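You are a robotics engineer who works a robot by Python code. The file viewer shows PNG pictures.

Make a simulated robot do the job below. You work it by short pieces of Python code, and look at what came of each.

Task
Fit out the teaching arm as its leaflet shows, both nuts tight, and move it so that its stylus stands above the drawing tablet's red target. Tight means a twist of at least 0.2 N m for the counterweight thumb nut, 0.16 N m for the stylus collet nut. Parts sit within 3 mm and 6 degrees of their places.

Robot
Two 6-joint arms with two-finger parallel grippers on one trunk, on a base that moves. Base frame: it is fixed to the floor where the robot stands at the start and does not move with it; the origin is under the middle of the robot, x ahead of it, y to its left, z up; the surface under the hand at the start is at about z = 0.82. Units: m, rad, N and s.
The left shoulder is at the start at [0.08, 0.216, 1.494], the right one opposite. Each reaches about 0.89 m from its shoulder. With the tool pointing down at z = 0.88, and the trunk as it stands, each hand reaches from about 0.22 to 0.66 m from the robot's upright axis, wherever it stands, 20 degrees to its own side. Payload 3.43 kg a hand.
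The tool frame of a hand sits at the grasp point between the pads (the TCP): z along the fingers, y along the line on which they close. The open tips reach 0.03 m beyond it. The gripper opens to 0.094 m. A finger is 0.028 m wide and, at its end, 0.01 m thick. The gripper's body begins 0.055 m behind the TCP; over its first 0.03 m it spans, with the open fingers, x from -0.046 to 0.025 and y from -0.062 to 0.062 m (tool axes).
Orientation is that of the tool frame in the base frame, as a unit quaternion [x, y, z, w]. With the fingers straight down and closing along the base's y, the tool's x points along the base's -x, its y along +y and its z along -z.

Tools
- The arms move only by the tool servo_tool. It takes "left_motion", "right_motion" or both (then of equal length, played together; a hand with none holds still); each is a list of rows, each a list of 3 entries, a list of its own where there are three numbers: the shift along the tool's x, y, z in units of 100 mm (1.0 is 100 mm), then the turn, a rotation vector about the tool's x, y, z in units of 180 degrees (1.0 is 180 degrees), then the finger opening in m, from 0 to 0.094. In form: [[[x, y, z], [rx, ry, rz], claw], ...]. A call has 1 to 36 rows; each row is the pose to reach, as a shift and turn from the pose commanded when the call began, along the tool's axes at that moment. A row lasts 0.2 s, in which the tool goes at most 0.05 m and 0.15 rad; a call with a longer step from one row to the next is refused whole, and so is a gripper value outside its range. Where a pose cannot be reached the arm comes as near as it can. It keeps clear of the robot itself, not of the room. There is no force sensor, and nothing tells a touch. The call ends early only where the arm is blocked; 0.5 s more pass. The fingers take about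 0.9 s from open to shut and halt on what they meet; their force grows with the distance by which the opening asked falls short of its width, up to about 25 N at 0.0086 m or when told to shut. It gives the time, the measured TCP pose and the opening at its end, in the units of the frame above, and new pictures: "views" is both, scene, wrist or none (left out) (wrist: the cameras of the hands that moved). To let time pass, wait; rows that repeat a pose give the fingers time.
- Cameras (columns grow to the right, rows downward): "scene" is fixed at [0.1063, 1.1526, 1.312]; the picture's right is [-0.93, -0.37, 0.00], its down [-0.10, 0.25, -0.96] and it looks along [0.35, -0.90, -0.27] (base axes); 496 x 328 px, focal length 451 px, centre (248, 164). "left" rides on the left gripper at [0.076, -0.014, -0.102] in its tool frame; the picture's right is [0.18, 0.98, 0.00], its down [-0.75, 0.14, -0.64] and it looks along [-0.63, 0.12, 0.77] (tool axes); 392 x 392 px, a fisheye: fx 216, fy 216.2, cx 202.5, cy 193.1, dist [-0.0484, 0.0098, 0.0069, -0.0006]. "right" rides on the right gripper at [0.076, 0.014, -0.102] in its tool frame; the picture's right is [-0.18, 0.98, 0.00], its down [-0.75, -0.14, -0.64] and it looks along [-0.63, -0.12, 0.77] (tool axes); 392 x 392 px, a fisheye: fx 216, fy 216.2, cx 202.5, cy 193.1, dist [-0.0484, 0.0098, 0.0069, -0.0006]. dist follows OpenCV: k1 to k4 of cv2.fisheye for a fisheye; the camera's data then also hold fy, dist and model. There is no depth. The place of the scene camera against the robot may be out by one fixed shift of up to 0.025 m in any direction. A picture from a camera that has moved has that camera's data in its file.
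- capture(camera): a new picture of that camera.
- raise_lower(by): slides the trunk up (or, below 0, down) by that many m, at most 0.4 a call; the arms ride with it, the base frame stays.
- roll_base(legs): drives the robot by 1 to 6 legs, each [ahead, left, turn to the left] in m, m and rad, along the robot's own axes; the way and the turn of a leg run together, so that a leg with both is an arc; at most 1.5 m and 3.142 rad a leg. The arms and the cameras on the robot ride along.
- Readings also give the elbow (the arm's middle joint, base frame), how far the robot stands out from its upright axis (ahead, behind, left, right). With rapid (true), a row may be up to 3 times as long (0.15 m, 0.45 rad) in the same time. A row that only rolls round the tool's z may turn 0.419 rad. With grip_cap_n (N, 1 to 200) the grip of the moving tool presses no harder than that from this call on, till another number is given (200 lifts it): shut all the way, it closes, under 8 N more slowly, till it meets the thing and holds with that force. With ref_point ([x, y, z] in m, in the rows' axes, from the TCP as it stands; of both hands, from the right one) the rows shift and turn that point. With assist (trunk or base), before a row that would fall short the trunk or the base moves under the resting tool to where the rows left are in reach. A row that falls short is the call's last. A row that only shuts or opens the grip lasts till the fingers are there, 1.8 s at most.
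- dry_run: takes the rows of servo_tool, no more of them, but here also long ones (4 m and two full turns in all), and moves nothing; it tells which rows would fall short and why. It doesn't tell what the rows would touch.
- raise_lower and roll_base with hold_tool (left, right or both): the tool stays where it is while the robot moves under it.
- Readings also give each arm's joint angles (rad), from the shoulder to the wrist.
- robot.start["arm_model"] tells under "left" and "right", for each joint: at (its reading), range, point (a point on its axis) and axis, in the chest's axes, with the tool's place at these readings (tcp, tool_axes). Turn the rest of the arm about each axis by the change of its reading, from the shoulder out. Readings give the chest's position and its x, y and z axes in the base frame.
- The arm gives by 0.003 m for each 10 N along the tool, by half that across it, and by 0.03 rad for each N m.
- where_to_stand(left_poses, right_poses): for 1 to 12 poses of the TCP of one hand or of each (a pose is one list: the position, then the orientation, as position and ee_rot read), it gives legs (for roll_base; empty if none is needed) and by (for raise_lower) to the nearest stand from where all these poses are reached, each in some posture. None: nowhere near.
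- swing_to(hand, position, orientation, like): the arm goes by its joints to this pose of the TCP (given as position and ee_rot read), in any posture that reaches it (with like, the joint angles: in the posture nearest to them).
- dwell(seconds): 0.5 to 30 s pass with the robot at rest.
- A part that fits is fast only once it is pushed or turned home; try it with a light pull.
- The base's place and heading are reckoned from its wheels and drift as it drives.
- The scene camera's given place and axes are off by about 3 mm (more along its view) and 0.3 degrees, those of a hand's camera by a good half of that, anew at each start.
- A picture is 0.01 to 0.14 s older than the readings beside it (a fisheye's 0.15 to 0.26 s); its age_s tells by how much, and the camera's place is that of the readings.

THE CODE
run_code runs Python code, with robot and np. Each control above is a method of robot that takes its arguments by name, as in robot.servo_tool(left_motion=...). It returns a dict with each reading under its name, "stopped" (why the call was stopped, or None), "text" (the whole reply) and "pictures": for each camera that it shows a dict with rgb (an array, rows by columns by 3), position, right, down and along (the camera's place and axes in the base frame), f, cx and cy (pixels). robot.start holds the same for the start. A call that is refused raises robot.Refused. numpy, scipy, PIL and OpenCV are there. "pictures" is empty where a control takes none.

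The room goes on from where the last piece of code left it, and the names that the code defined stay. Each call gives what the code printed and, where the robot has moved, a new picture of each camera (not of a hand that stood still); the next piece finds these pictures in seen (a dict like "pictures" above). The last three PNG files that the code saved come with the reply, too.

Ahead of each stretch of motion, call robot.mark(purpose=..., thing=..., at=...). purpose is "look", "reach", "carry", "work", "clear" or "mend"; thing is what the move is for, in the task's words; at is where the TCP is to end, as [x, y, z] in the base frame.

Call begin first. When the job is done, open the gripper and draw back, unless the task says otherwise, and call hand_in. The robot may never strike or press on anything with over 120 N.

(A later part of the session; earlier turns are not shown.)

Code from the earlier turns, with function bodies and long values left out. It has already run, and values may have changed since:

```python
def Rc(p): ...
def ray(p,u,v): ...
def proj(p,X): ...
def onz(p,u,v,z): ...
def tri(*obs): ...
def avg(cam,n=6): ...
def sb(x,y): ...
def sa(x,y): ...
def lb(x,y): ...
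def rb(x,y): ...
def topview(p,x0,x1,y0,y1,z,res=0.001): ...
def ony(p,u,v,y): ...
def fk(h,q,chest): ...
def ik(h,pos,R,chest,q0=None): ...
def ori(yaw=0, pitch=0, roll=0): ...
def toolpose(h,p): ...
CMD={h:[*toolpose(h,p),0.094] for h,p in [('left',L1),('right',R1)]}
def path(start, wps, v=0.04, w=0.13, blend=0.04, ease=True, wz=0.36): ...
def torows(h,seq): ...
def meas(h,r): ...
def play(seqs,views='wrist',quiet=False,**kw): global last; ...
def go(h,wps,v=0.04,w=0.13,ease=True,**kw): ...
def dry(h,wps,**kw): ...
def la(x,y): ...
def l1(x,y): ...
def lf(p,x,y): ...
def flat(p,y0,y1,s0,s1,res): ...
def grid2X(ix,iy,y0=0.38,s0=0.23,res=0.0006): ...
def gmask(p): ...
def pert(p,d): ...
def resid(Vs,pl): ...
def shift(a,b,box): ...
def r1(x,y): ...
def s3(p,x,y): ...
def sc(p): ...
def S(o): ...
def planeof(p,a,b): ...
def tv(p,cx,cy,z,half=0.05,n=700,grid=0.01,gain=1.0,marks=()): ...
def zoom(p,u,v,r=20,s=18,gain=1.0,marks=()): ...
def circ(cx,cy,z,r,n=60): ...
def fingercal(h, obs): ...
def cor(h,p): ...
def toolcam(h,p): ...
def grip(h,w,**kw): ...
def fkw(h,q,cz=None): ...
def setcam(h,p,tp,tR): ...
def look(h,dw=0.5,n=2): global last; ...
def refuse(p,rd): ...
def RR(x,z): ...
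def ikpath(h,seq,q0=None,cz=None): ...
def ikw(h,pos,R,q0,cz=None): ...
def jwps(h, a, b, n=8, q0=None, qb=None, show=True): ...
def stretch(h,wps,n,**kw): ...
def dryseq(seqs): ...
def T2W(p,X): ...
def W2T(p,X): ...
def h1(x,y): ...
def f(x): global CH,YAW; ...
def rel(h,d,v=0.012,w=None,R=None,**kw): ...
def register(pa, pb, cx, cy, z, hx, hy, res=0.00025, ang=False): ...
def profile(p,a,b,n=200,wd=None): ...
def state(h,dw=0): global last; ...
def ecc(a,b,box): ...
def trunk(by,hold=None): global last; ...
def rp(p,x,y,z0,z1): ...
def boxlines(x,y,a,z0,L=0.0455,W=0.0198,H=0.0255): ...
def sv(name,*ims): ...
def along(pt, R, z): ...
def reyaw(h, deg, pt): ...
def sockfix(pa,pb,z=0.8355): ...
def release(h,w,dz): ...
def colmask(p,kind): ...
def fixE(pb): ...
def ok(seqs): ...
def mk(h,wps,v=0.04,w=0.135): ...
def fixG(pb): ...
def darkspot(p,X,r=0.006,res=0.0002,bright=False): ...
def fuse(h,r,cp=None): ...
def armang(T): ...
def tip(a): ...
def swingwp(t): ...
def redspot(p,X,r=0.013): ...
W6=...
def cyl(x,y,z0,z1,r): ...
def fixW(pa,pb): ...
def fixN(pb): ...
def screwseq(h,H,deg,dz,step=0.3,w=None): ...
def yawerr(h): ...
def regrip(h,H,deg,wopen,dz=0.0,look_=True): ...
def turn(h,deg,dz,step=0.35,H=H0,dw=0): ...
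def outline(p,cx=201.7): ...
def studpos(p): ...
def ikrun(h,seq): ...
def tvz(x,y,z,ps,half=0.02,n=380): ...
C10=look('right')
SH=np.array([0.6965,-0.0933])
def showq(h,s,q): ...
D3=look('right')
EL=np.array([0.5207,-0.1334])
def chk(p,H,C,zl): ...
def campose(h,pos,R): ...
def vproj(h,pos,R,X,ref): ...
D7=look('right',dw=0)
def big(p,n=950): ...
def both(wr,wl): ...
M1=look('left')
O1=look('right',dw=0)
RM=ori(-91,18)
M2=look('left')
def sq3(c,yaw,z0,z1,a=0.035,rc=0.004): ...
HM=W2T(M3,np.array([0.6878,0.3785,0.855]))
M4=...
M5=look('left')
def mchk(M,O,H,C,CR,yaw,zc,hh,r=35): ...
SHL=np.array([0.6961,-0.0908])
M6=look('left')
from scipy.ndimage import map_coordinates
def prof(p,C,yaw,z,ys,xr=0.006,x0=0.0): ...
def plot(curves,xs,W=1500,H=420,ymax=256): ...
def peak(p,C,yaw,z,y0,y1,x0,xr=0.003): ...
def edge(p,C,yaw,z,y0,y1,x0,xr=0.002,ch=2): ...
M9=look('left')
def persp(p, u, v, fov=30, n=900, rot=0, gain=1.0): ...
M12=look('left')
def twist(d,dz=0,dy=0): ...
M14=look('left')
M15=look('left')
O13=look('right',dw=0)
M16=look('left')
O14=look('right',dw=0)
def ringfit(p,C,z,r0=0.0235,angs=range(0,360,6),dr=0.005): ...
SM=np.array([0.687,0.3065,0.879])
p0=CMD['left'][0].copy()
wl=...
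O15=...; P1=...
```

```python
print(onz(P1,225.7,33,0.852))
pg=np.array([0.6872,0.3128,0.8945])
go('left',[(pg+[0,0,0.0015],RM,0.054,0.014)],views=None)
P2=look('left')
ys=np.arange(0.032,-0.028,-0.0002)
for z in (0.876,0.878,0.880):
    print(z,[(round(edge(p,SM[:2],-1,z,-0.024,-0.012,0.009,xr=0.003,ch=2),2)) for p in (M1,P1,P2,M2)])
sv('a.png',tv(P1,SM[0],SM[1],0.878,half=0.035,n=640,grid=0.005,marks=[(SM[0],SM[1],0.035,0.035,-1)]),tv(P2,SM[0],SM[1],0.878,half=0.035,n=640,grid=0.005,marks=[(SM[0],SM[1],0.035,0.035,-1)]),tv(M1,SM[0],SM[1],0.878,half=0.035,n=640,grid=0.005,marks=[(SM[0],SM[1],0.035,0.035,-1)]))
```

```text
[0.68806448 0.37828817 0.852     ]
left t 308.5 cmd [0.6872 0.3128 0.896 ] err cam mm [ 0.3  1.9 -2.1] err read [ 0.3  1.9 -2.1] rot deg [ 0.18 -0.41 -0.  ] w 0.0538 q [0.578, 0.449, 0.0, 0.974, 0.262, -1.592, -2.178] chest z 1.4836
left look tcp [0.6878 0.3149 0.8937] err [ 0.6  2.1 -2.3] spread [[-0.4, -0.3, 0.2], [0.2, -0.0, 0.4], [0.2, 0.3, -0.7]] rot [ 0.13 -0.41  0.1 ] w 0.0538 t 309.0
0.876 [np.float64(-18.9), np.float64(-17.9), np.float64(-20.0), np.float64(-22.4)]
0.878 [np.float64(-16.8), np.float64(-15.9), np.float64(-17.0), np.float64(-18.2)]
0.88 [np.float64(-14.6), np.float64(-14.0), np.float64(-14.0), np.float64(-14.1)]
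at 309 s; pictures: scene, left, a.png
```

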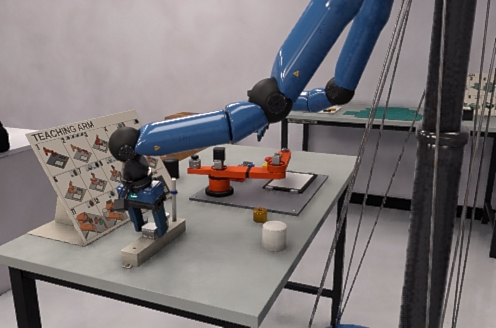

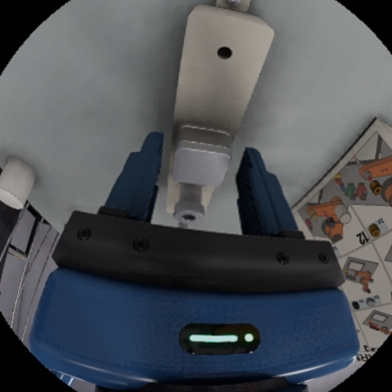

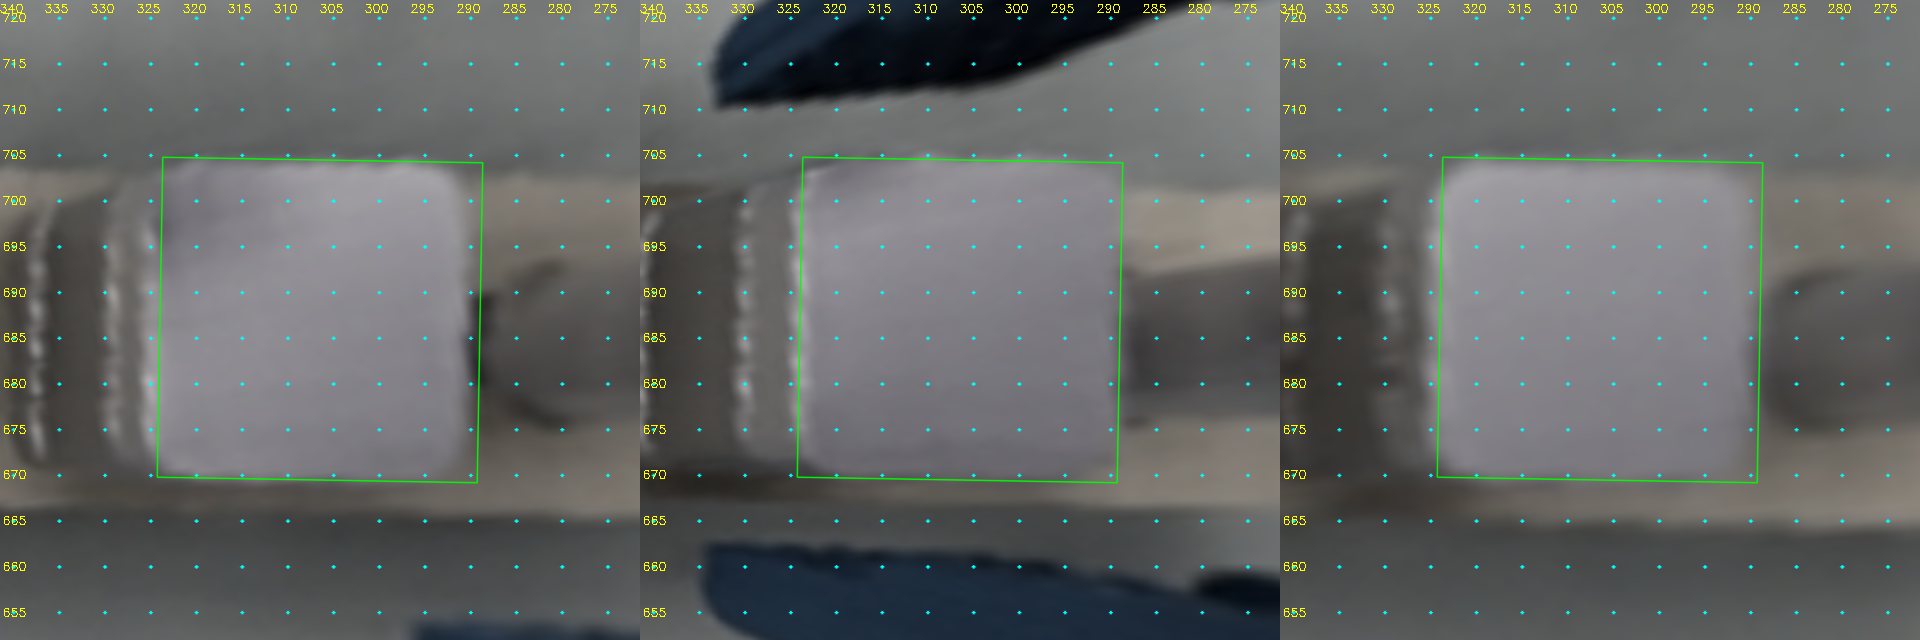

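```python
SM=np.array([0.687,0.3095,0.880])
grip('left',0.0)
P3=look('left',dw=0)
HM2=(W2T(P3,SM-[0,0,0.025])+W2T(P2,SM-[0,0,0.025]))/2; HM2[1]=HM[1]; print(HM2,W2T(P3,SM-[0,0,0.025]))
for nm,p in (('D7',D7),('D3',D3),('O15',O15),('M16',M16),('C10',C10)):
    try: print(nm,ringfit(p,EL,0.936))
    except Exception as e: print(nm,e)
# forearm heading from the tip ring and from the brackets
sv('a.png',tv(D7,EL[0],EL[1],0.9645,half=0.035,n=800,grid=0.005,marks=[(EL[0],EL[1],0.0215,0.036,8)]),tv(O15,0.53,-0.22,0.935,half=0.12,n=800,grid=0.02))
```

```text
left width 0.0346 t 310.0
left look tcp [0.6877 0.3149 0.8935] err [ 0.5  2.1 -2.5] spread [[-0.1, -0.1, 0.7], [-0.4, -0.4, -0.5], [0.6, 0.5, -0.2]] rot [ 0.05 -0.28  0.09] w 0.0346 t 310.0
[ 0.00669187 -0.00071781  0.03839741] [ 0.00670602 -0.00082305  0.03832053]
D7 (array([ 0.5192, -0.1337]), np.float64(0.0234), 13)
D3 (array([ 0.5209, -0.1358]), np.float64(0.0256), 5)
O15 (array([ 0.5199, -0.1322]), np.float64(0.0241), 20)
M16 (array([ 0.5211, -0.1327]), np.float64(0.0233), 19)
C10 (array([ 0.5212, -0.1324]), np.float64(0.0238), 28)
at 310 s; pictures: scene, left, a.png
```

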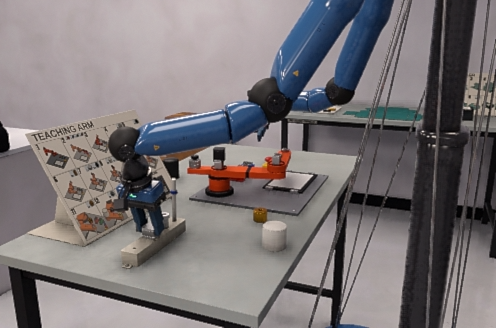

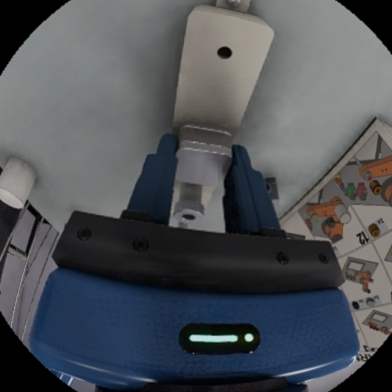

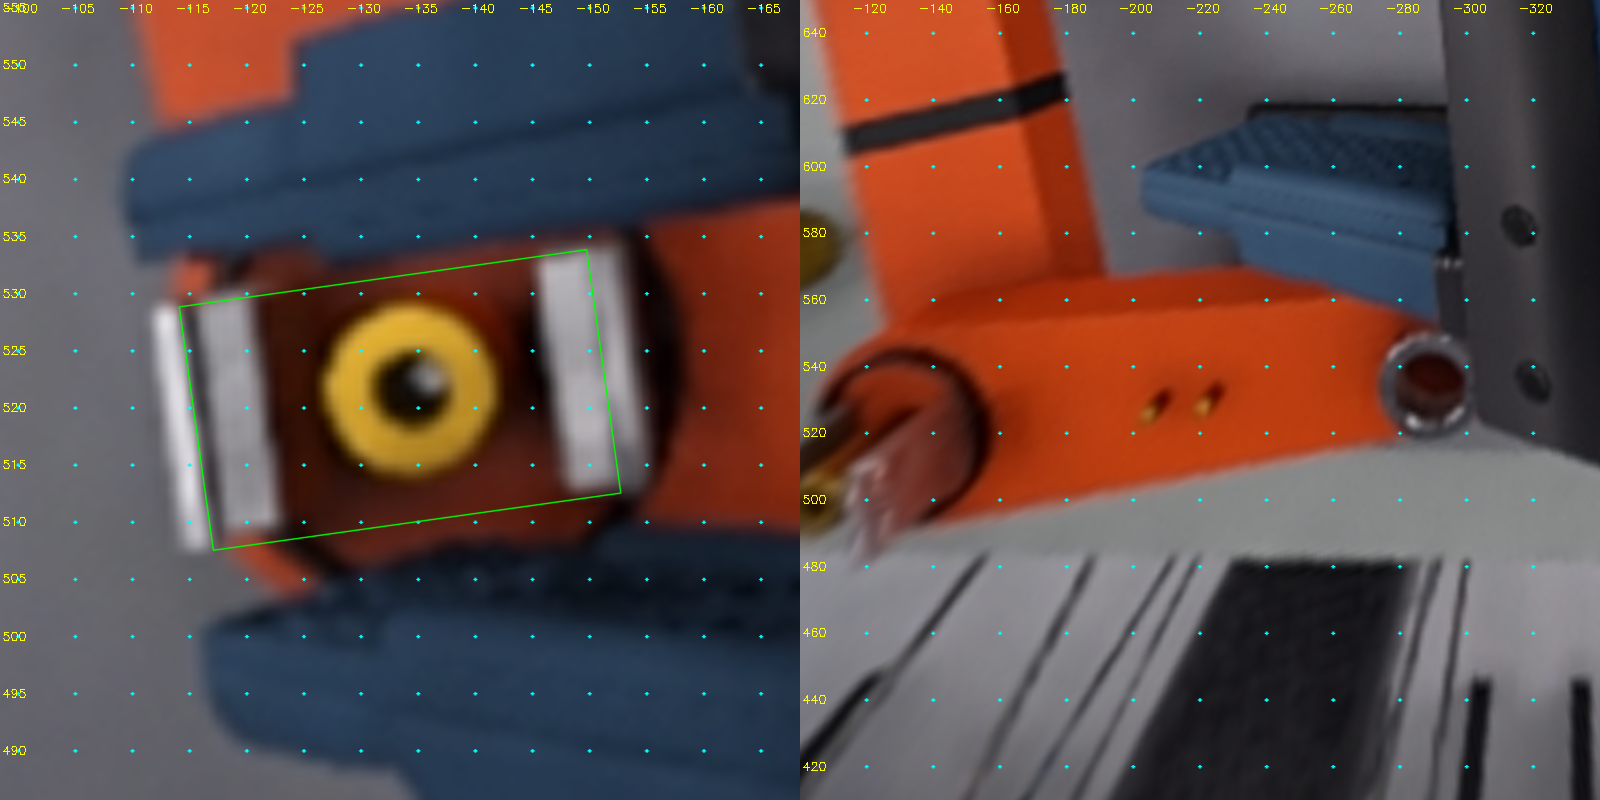

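```python
RE=ori(-83,18); EL=np.array([0.5210,-0.1330])
tgt=np.r_[EL,0.960]-RE@HM2; print(tgt)
p0=CMD['left'][0].copy()
wl=[(p0+[0,0,0.030],RM,0.0,0.012),(np.array([0.635,0.29,0.965]),ori(-89,18),0.0),(np.array([0.585,0.16,0.99]),ori(-86,18),0.0),(np.array([0.535,-0.05,1.027]),ori(-83,18),0.0),(tgt+[-0.001,0,0.027],RE,0.0,0.025)]
s=mk('left',wl)
def mchk2(M,O,H,C,yaw,zl,zr):
    Xm=T2W(M,H); rf=ringfit(M,C,zr); print('held',np.round(Xm,4),'ring',rf,'ring-held',np.round((rf[0]-Xm[:2])*1e3,1))
    C=rf[0]
    u,v=proj(O,np.r_[C,zl+0.01]); u2,v2=proj(M,np.r_[C,zl+0.005])
    mm=sq3(Xm,yaw,Xm[2],Xm[2])[:1]
    return zoom(M,u2,v2-8,r=42,s=10,gain=1.3,marks=mm+[circ(*C,zr,0.024)]),zoom(O,u,v,r=26,s=16,gain=1.2,marks=mm+[circ(*C,zr,0.024)])
if ok({'left':s}):
    robot.mark(purpose='carry',thing='silver motor',at=list(map(float,tgt)))
    go('left',wl,views=None)
    P4=look('left'); O16=look('right',dw=0)
    sv('a.png',*mchk2(P4,O16,HM2,EL,7,0.96,0.936))
```

```text
[ 0.52104204 -0.12745241  0.99858601]
left t 314.0 cmd [ 0.52   -0.1275  1.0256] err cam mm [-0.   1.2  1.7] err read [-0.   1.2  1.7] rot deg [-0.09 -0.04  0.06] w 0.0346 q [-0.606, -0.117, 0.0, 2.129, 0.239, -1.791, -0.761] chest z 1.4833
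left look tcp [ 0.5202 -0.1263  1.0268] err [0.1 1.2 1.2] spread [[0.0, 0.4, 0.5], [-0.5, -0.4, -0.9], [0.4, 0.1, 0.4]] rot [-0.14 -0.05 -0.05] w 0.0346 t 314.5
right look tcp [ 0.6611 -0.2757  0.9939] err [ 1.1 -0.7 -1.1] spread [[0.6, 0.4, -0.1], [-0.1, -0.5, -0.1], [-0.5, 0.1, 0.1]] rot [ 0.11 -0.22  0.23] w 0.06 t 314.5
held [ 0.5201 -0.1319  0.9882] ring (array([ 0.5209, -0.1329]), np.float64(0.024), 35) ring-held [ 0.8 -1. ]
at 314 s; pictures: scene, left, a.png
```

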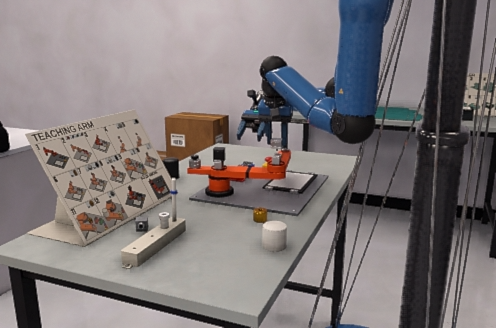

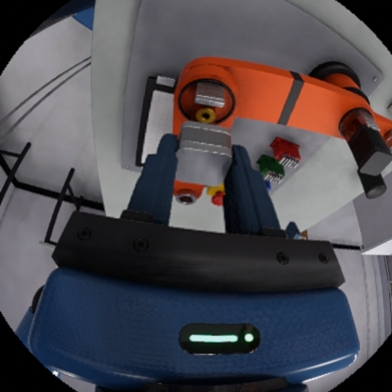

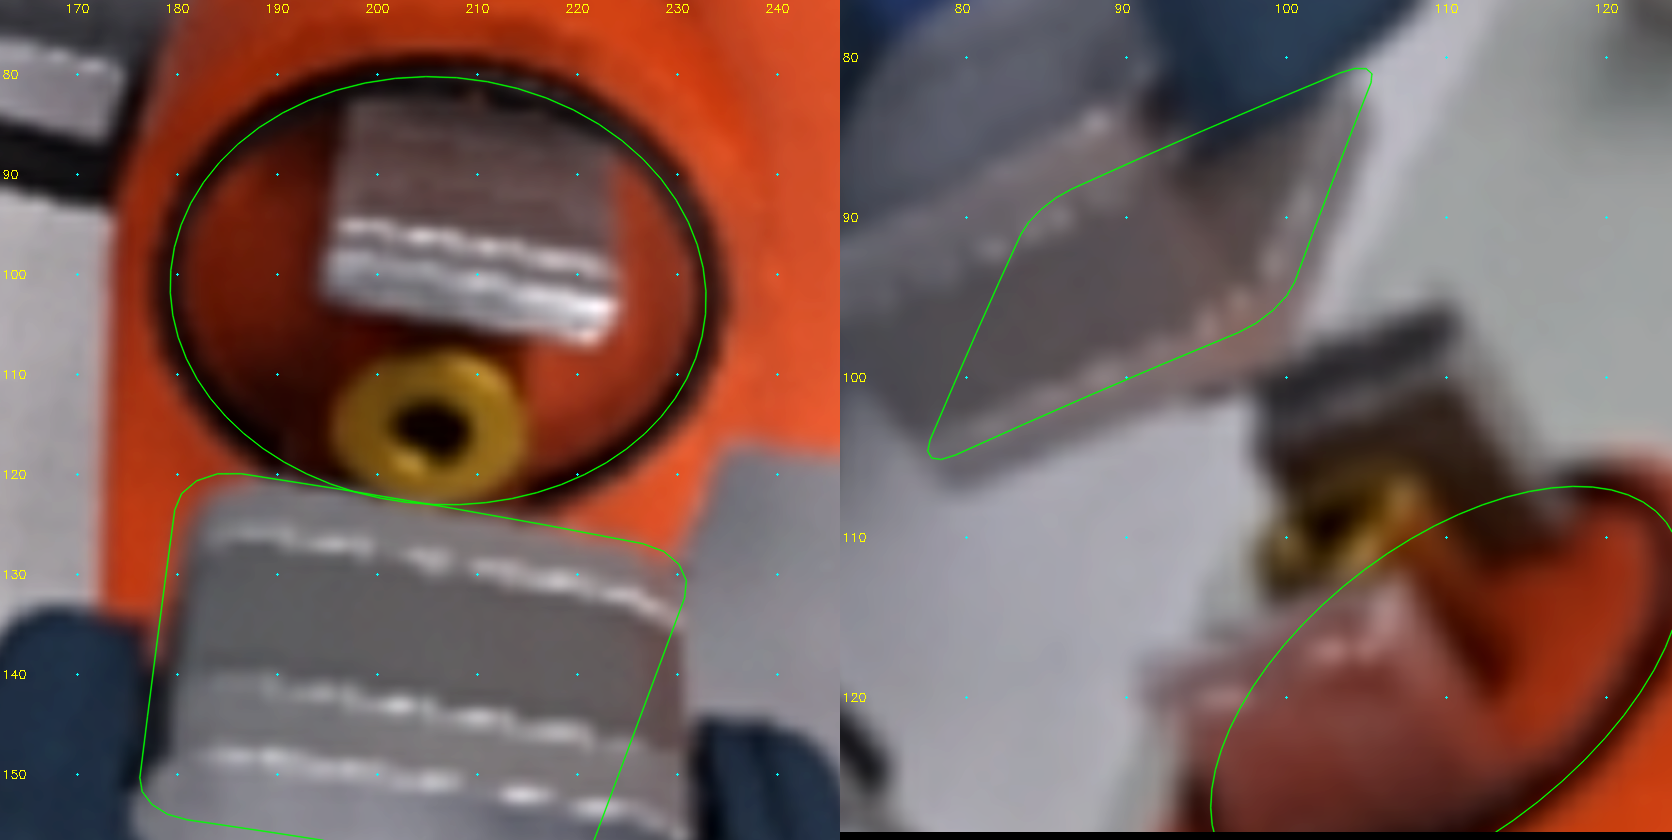

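```python
for nm,p,H,yw,hh in (('blk',M4,HM,13,0.039),('sil',P4,HM2,7,0.025)):
    X_=T2W(p,H)
    print(nm,'bottom near',[round(edge(p,X_[:2],yw,X_[2],0.0155,0.020,x,ch=c),2) for x,c in ((-0.010,2),(0.010,2),(-0.010,1),(0.010,1),(0.010,0))],
      'top far',[round(edge(p,X_[:2],yw,X_[2]+hh,-0.022,-0.013,x,ch=2),2) for x in (-0.008,0,0.008)],
      'top near peak',round(peak(p,X_[:2],yw,X_[2]+hh,0.015,0.0205,0,xr=0.008),2))
print([round(peak(P4,EL,7,0.9645,0.0215,0.026,x),2) for x in (-0.007,0,0.007)])
```

```text
blk bottom near [np.float64(19.5), np.float64(18.0), np.float64(17.7), np.float64(18.0), np.float64(18.0)] top far [np.float64(-16.5), np.float64(-16.3), np.float64(-16.2)] top near peak 15.0
sil bottom near [np.float64(17.5), np.float64(17.6), np.float64(17.4), np.float64(17.6), np.float64(16.7)] top far [np.float64(-17.5), np.float64(-17.5), np.float64(-17.3)] top near peak 17.1
[np.float64(24.8), np.float64(21.6), np.float64(21.5)]
at 314 s; pictures: none, as the robot has not moved
```

```python
p0=CMD['left'][0].copy()
go('left',[(p0+[0.0003,-0.001,-0.0165],RE,0.0,0.007)],views=None)
P5=look('left'); O17=look('right',dw=0)
sv('a.png',*mchk2(P5,O17,HM2,EL,7,0.96,0.936))
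```

```text
left t 315.5 cmd [ 0.5203 -0.1285  1.0091] err cam mm [ 0.7  2.  -0.5] err read [ 0.7  2.  -0.5] rot deg [-0.09 -0.04  0.06] w 0.0346 q [-0.606, -0.127, 0.0, 2.08, 0.237, -1.733, -0.773] chest z 1.4834
left look tcp [ 0.5213 -0.1271  1.0083] err [ 1.   1.4 -0.8] spread [[-0.2, 0.6, 0.3], [-0.3, -1.1, -0.4], [0.5, 0.5, 0.0]] rot [-0.11 -0.01  0.01] w 0.0346 t 316.1
right look tcp [ 0.661  -0.2756  0.9939] err [ 1.  -0.6 -1.1] spread [[0.5, 0.5, -0.0], [-0.0, -0.6, -0.1], [-0.5, 0.0, 0.2]] rot [ 0.11 -0.22  0.23] w 0.06 t 316.1
held [ 0.5213 -0.1327  0.9697] ring (array([ 0.5214, -0.1314]), np.float64(0.0234), 23) ring-held [0.1 1.3]
at 316 s; pictures: scene, left, a.png
```

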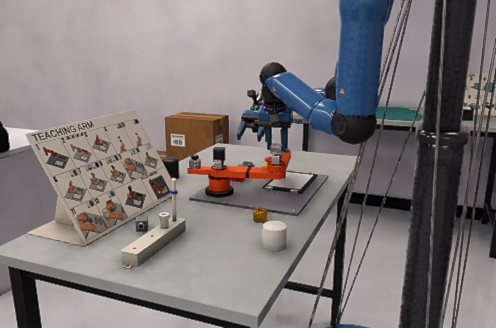

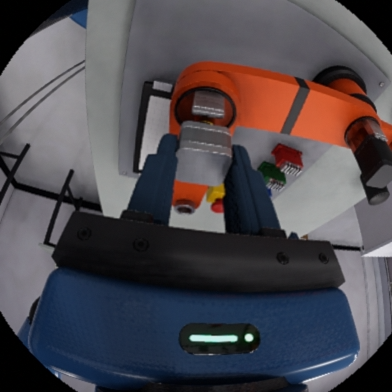

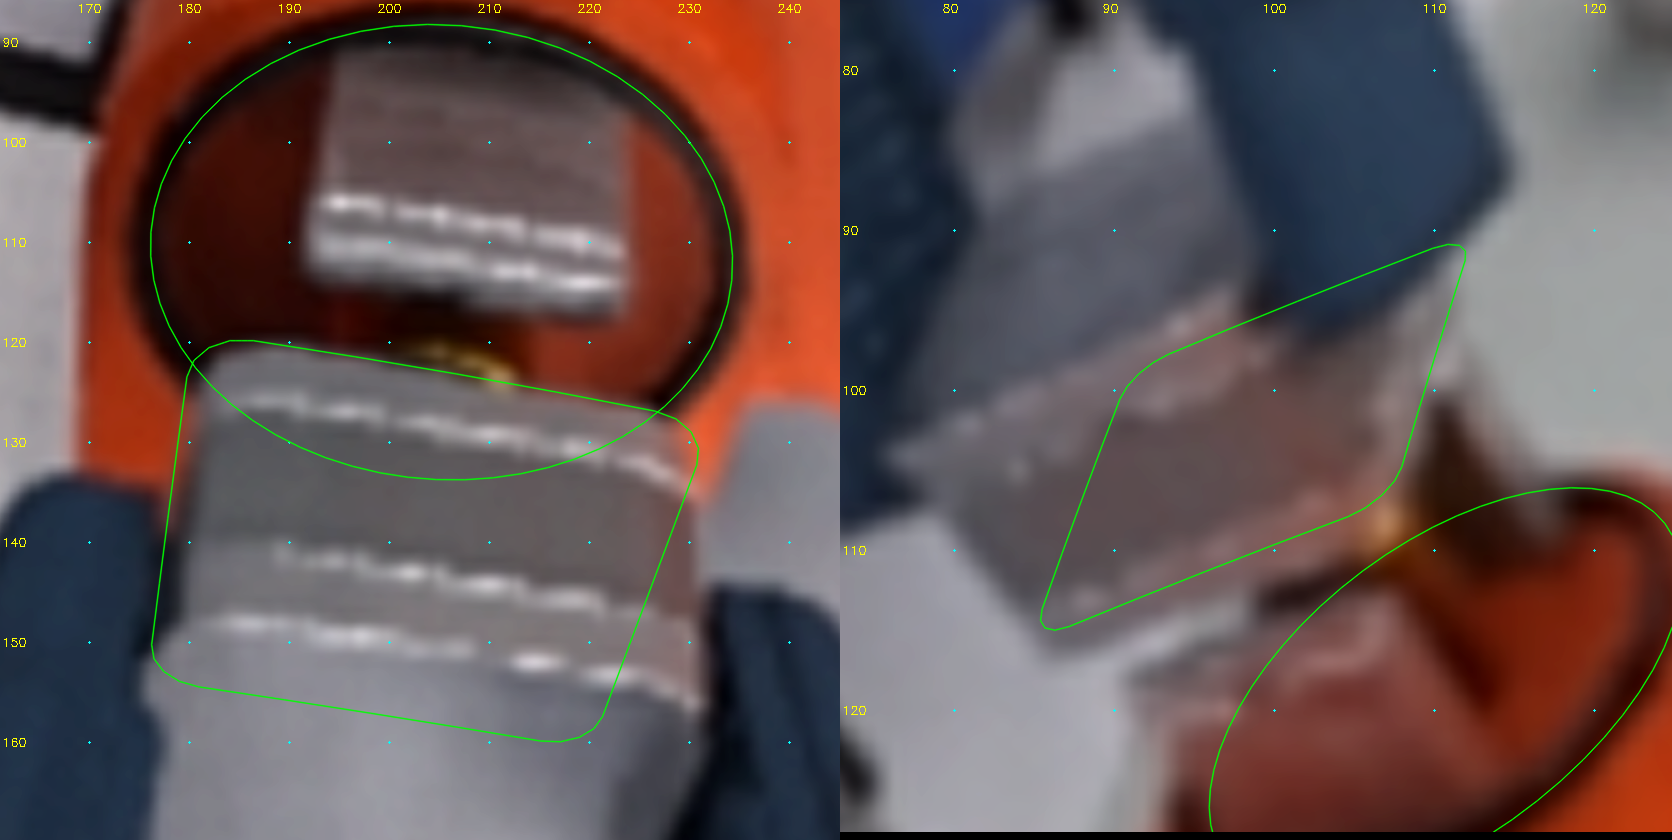

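```python
def lines(p,H,yaw,z):
    X_=T2W(p,H); ys=np.arange(0.018,0.031,0.0001); c=prof(p,X_[:2],yaw,z,ys,xr=0.008)[:,2]
    from scipy.signal import find_peaks
    i=find_peaks(c,prominence=8)[0]; return np.round(ys[i]*1e3,1)
for nm,p in (('M4',M4),('M5',M5),('M6 fail',M6),('M9 fail',M9),('M12 fail',M12),('M14 fail',M14),('M15 in',M15),('M16 in',M16)): print(nm,lines(p,HM,13,0.9435),np.round(T2W(p,HM),4))
for nm,p in (('P4',P4),('P5',P5)): print(nm,lines(p,HM2,7,0.9651),np.round(T2W(p,HM2),4))
```

```text
M4 [22.9 26.1] [ 0.6989 -0.0927  0.9752]
M5 [20.7 23.8] [ 0.696  -0.0915  0.9527]
M6 fail [20.9 24. ] [ 0.6958 -0.0914  0.944 ]
M9 fail [20.3 23.6] [ 0.6957 -0.0905  0.9434]
M12 fail [23. 26.] [ 0.6959 -0.0923  0.9419]
M14 fail [22.1 25.2] [ 0.6954 -0.0921  0.9428]
M15 in [23.3 26.6] [ 0.6956 -0.0934  0.939 ]
M16 in [23.3 26.7] [ 0.696  -0.0939  0.9388]
P4 [20.8 24.1] [ 0.5201 -0.1319  0.9882]
P5 [23.5 26.9] [ 0.5213 -0.1327  0.9697]
at 316 s; pictures: none, as the robot has not moved
```

```python
robot.mark(purpose='work',thing='silver motor',at=list(map(float,CMD['left'][0]+[0,0,-0.010])))
rel('left',[-0.0003,0.0004,-0.0075],v=0.0025)
P6=look('left'); O18=look('right',dw=0)
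print(lines(P6,HM2,7,0.9651))
sv('a.png',*mchk2(P6,O18,HM2,EL,7,0.96,0.936))
```

```text
left look tcp [ 0.5214 -0.1269  1.0083] err [1.4 1.2 6.7] spread [[-0.7, 0.9, 0.0], [0.8, -1.1, -0.2], [-0.1, 0.2, 0.1]] rot [-0.69 -0.38  0.03] w 0.0346 t 317.8
right look tcp [ 0.6609 -0.2755  0.9944] err [ 0.9 -0.5 -0.6] spread [[0.3, 0.4, -0.4], [0.4, -0.7, -0.7], [-0.8, 0.2, 1.0]] rot [ 0.12 -0.25  0.2 ] w 0.06 t 317.8
[23.1 26.5]
held [ 0.5216 -0.1329  0.9697] ring (array([ 0.5218, -0.1327]), np.float64(0.0238), 22) ring-held [0.2 0.2]
at 318 s; pictures: scene, a.png
```

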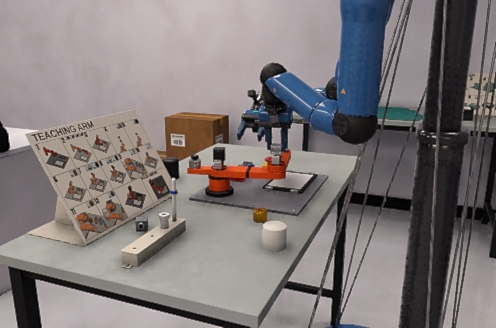

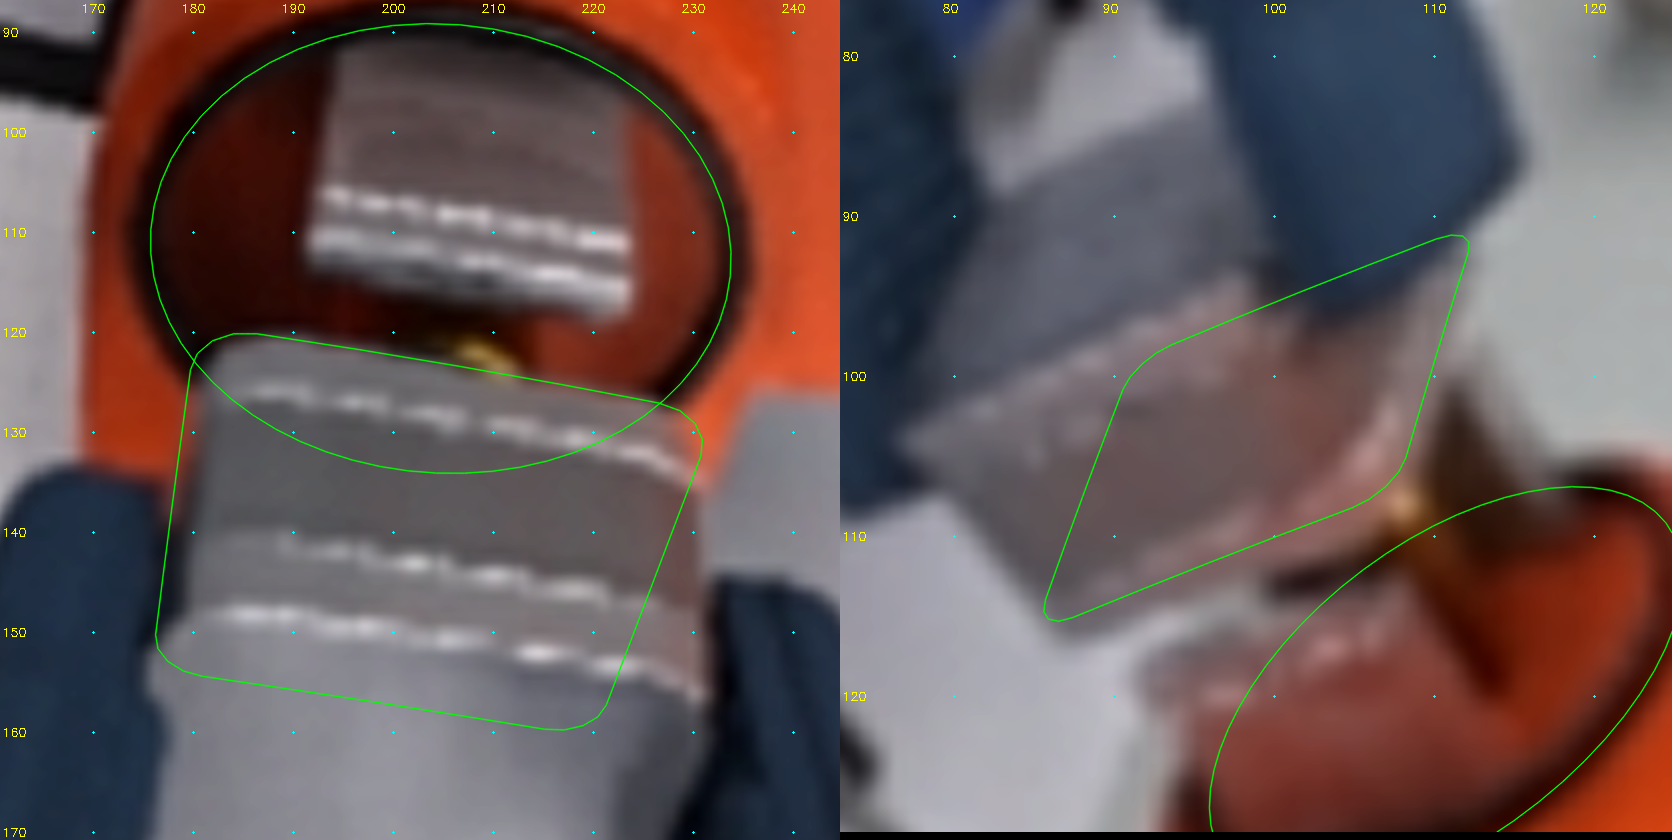

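```python
p0=CMD['left'][0].copy(); e2=np.array([-0.122,0.9925,0])
seq=[(p0+[0,0,0.005],RE,0.0),(p0+[0,0,0.0085]+e2*0.0003,RE,0.0),(p0+[0,0,0.0085]+e2*0.0016,RE,0.0),(p0+[0,0,0.006]+e2*0.0016,RE,0.0),(p0+[0,0,0.0035]+e2*0.0016,RE,0.0)]
play({'left':seq},views=None)
P7=look('left'); O19=look('right',dw=0)
print(lines(P7,HM2,7,0.9651))
sv('a.png',*mchk2(P7,O19,HM2,EL,7,0.96,0.936))
```

```text
left t 319.0 cmd [ 0.5198 -0.1265  1.0051] err cam mm [ 1.   0.6 -0.4] err read [ 1.   0.6 -0.4] rot deg [-0.25 -0.05  0.06] w 0.0346 q [-0.602, -0.133, 0.0, 2.075, 0.237, -1.721, -0.782] chest z 1.4831
left look tcp [ 0.5211 -0.1257  1.0046] err [ 1.2  0.8 -0.5] spread [[-0.4, -0.1, 0.0], [-0.1, -0.9, -0.3], [0.5, 1.1, 0.3]] rot [-0.21 -0.15  0.02] w 0.0346 t 319.5
right look tcp [ 0.6615 -0.2754  0.9941] err [ 1.5 -0.4 -0.9] spread [[0.8, 1.0, 0.1], [-0.6, -0.7, -0.4], [-0.2, -0.3, 0.3]] rot [ 0.14 -0.19  0.27] w 0.06 t 319.5
[21.2 24.7]
held [ 0.5211 -0.1313  0.966 ] ring (array([ 0.5217, -0.133 ]), np.float64(0.0237), 23) ring-held [ 0.6 -1.7]
at 319 s; pictures: scene, left, a.png
```

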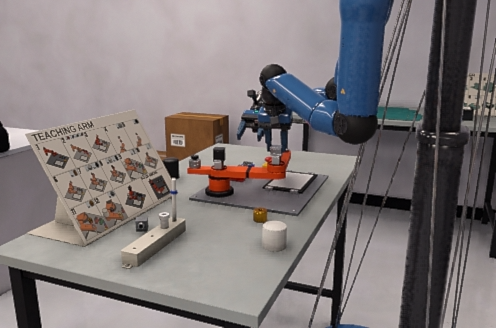

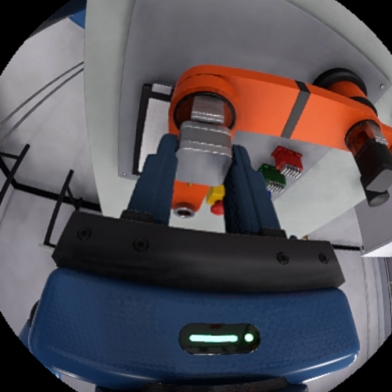

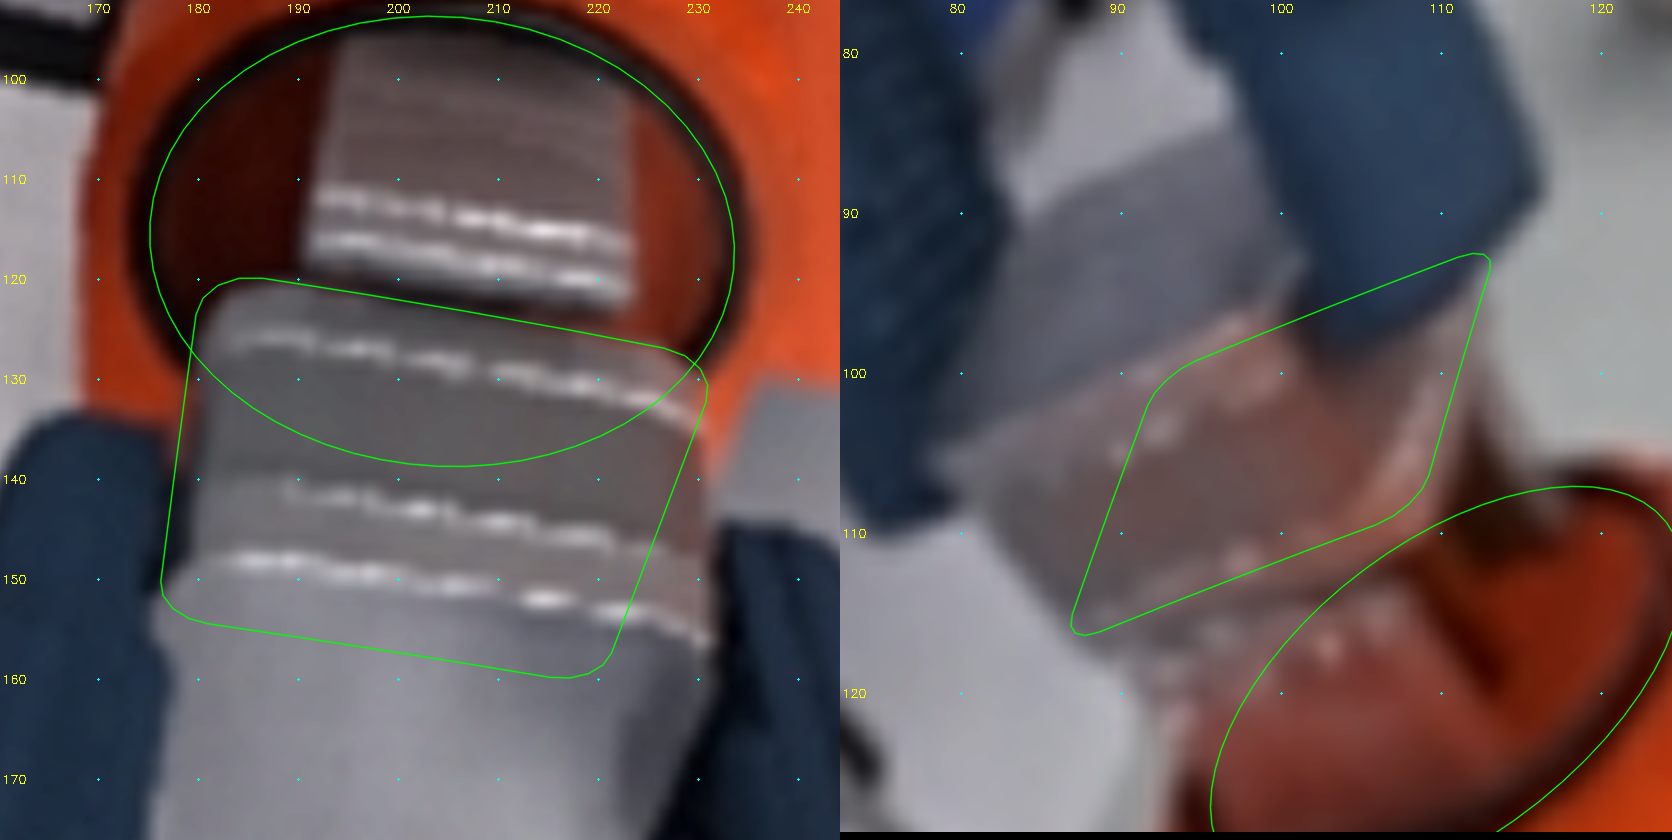

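```python
rel('left',[0,0,-0.005],v=0.0025)
P8=look('left'); O20=look('right',dw=0)
print(lines(P8,HM2,7,0.9651))
sv('a.png',*mchk2(P8,O20,HM2,EL,7,0.96,0.936))
```

```text
left look tcp [ 0.5206 -0.1256  1.0046] err [0.8 0.8 4.5] spread [[0.0, 0.1, -0.3], [1.2, -0.9, -0.6], [-1.2, 0.8, 0.8]] rot [-0.87 -0.39 -0.03] w 0.0346 t 320.8
right look tcp [ 0.6608 -0.2751  0.9937] err [ 0.8 -0.1 -1.3] spread [[0.6, 0.2, -0.5], [0.5, -1.1, -0.0], [-1.1, 1.0, 0.6]] rot [ 0.1  -0.23  0.18] w 0.06 t 320.8
[20.9 24.6]
held [ 0.5208 -0.1318  0.9661] ring (array([ 0.5215, -0.1333]), np.float64(0.0236), 19) ring-held [ 0.7 -1.5]
at 321 s; pictures: scene, a.png
```

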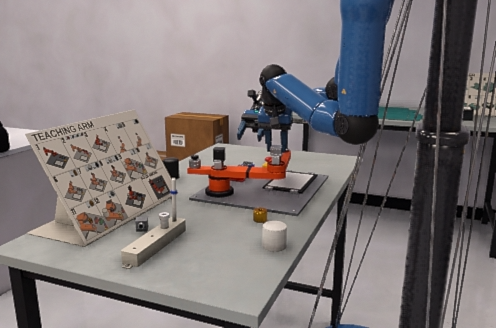

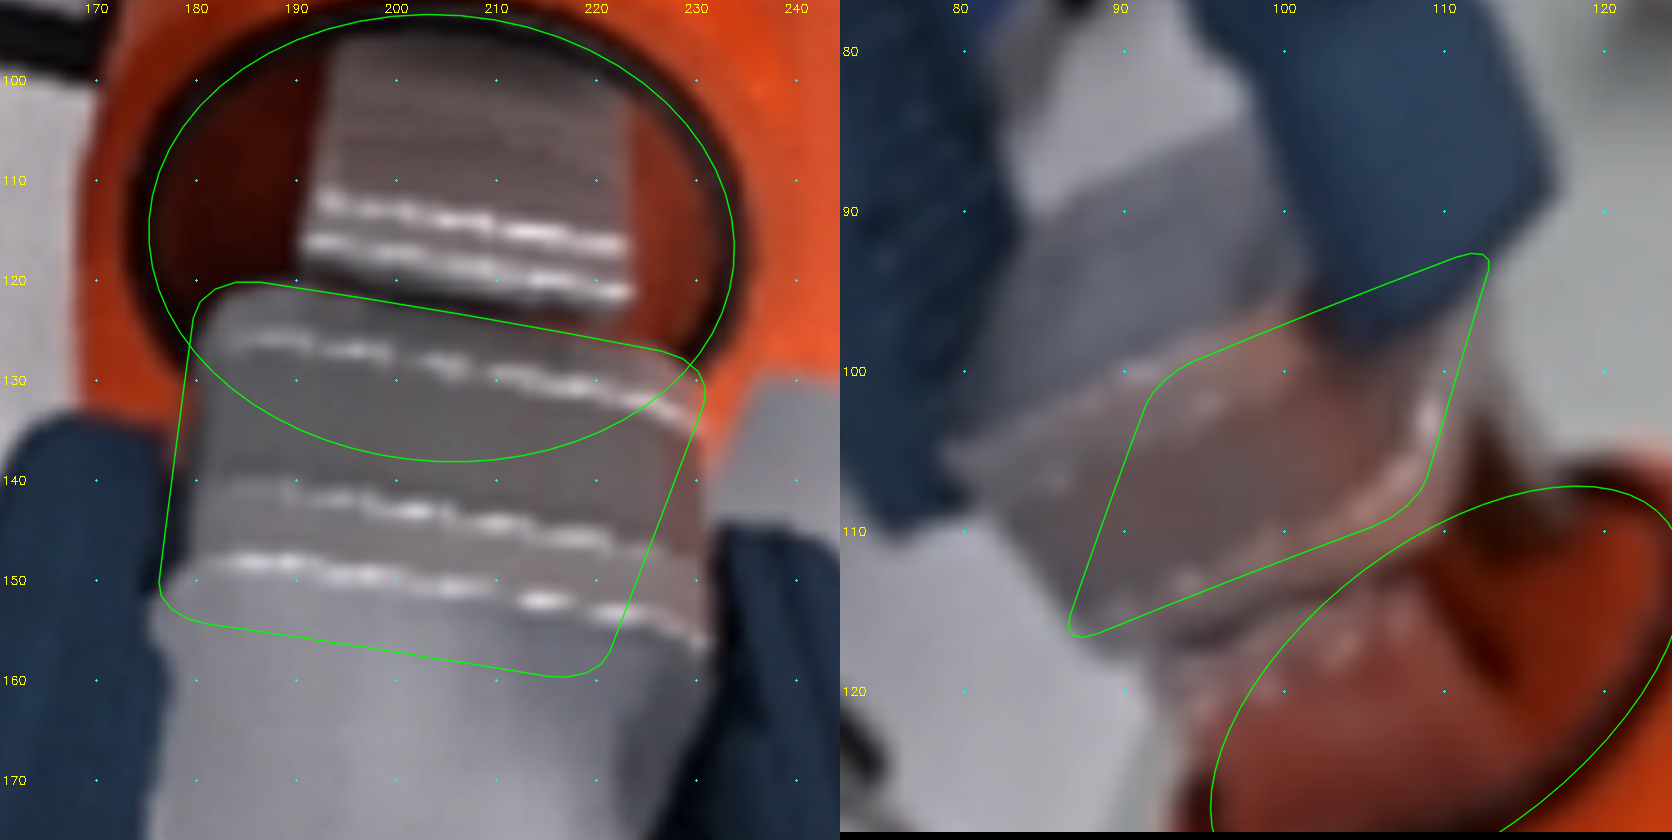

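```python
p0=CMD['left'][0].copy()
seq=[(p0+[0,0,0.003]+e2*0.0003,RE,0.0),(p0+[0,0,0.0035]+e2*0.001,RE,0.0),(p0+[0,0,0.003]+e2*0.0017,RE,0.0),(p0+[0,0,0.002]+e2*0.0023,RE,0.0)]
play({'left':seq},views=None)
P9=look('left'); O21=look('right',dw=0)
print(lines(P9,HM2,7,0.9651))
sv('a.png',*mchk2(P9,O21,HM2,EL,7,0.96,0.936))
```

```text
left t 321.7 cmd [ 0.5196 -0.1242  1.0021] err cam mm [ 1.  -1.3  2.2] err read [ 1.  -1.3  2.2] rot deg [-0.73 -0.41  0.03] w 0.0346 q [-0.595, -0.14, 0.0, 2.077, 0.244, -1.709, -0.789] chest z 1.4835
left look tcp [ 0.5204 -0.1253  1.0049] err [ 0.9 -1.1  2.8] spread [[0.2, -0.6, -0.3], [1.0, -0.2, -0.4], [-1.2, 0.8, 0.6]] rot [-0.89 -0.43 -0.03] w 0.0346 t 322.2
right look tcp [ 0.6611 -0.276   0.9939] err [ 1.1 -1.  -1.1] spread [[-0.1, 0.6, 0.1], [-0.2, -0.2, -0.0], [0.3, -0.3, -0.0]] rot [ 0.13 -0.21  0.26] w 0.06 t 322.2
[20.6 24.2]
held [ 0.5207 -0.1314  0.9664] ring (array([ 0.5214, -0.1333]), np.float64(0.0237), 19) ring-held [ 0.7 -1.9]
at 322 s; pictures: scene, a.png
```

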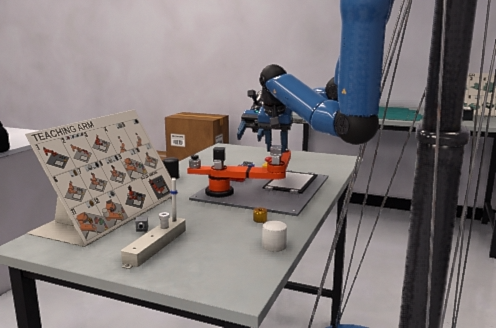

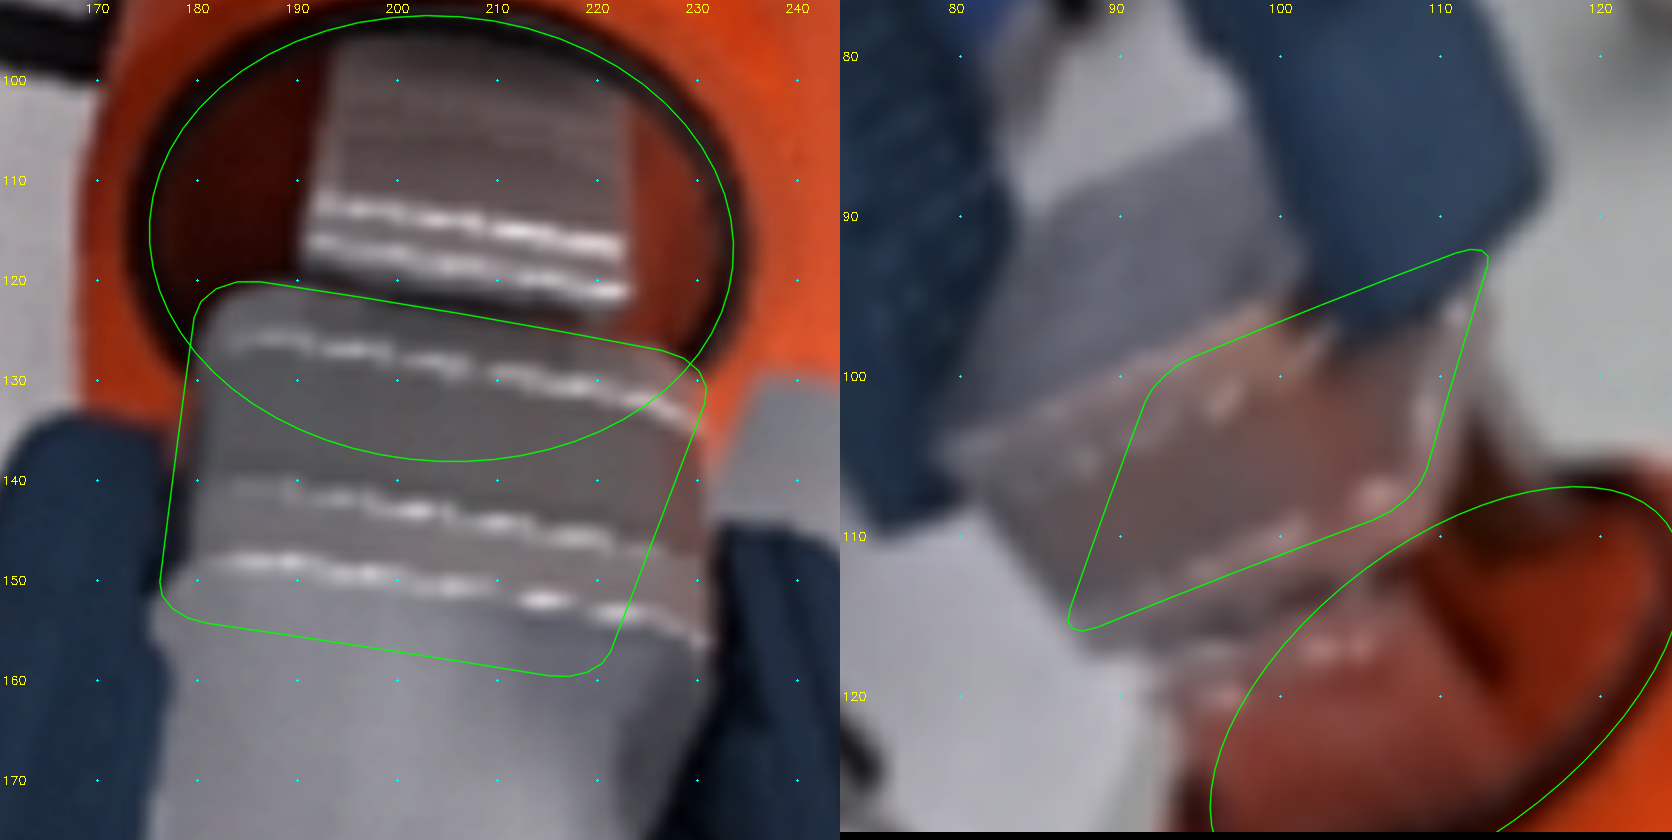

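```python
def gauge(p):
    X_=T2W(p,HM2); l=lines(p,HM2,7,0.9662); return l, round(l[0]-17.55,2), np.round(X_,4)
print(gauge(P7),gauge(P8),gauge(P9))
seq=[(np.array([0.5199,-0.1255,1.0055]),RE,0.0),(np.array([0.5202,-0.1275,1.0065]),RE,0.0)]
play({'left':seq},views=None)
P10=look('left'); print(gauge(P10))
```

```text
(array([22. , 25.5]), np.float64(4.45), array([ 0.5211, -0.1313,  0.966 ])) (array([21.8, 25.4]), np.float64(4.25), array([ 0.5208, -0.1318,  0.9661])) (array([21.5, 25. ]), np.float64(3.95), array([ 0.5207, -0.1314,  0.9664]))
left t 322.9 cmd [ 0.5202 -0.1275  1.0065] err cam mm [ 0.9  1.4 -1.9] err read [ 0.9  1.4 -1.9] rot deg [0.21 0.14 0.04] w 0.0346 q [-0.604, -0.131, 0.0, 2.072, 0.234, -1.726, -0.778] chest z 1.4834
left look tcp [ 0.5209 -0.1257  1.0051] err [ 0.7  1.8 -1.4] spread [[0.2, -0.5, -0.2], [-0.2, -0.8, -0.7], [0.0, 1.3, 0.9]] rot [0.13 0.04 0.08] w 0.0346 t 323.4
(array([20.9, 24.4]), np.float64(3.35), array([ 0.5209, -0.1312,  0.9665]))
at 323 s; pictures: scene
```

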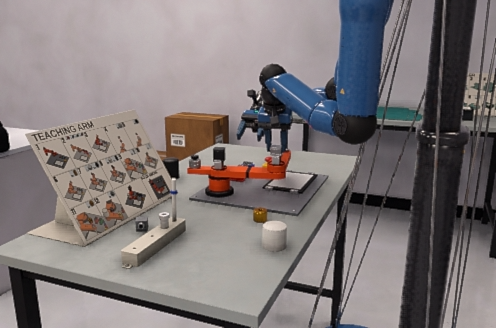

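```python
O22=look('right',dw=0)
def rowprof(p,c0=198,c1=212,r0=105,r1=135):
    g=p['rgb'].astype(float)[...,2]; rs=np.arange(r0,r1,0.1); cs=np.arange(c0,c1+.1,1.0)
    return rs,np.array([map_coordinates(g,[r+(cs-205)*0.165,cs],order=3).mean() for r in rs])
rs=rowprof(P10)[0]
a=plot([rowprof(p)[1] for p in (P6,P7,P8,P9,P10)],rs/1000)
b=plot([rowprof(p,r0=97,r1=127)[1] for p in (M5,M6,M9,M12,M15,M16)],(rs-8)/1000)
sv('b.png',np.vstack([a,b]))
sv('a.png',*mchk2(P10,O22,HM2,EL,7,0.96,0.936))
```

```text
right look tcp [ 0.6614 -0.2753  0.9941] err [ 1.4 -0.3 -0.9] spread [[0.4, 0.2, -0.5], [-0.2, -1.0, 0.2], [-0.3, 0.8, 0.3]] rot [ 0.06 -0.25  0.22] w 0.06 t 323.4
held [ 0.5209 -0.1312  0.9665] ring (array([ 0.5213, -0.1335]), np.float64(0.0239), 19) ring-held [ 0.4 -2.3]
at 323 s; pictures: b.png, a.png
```

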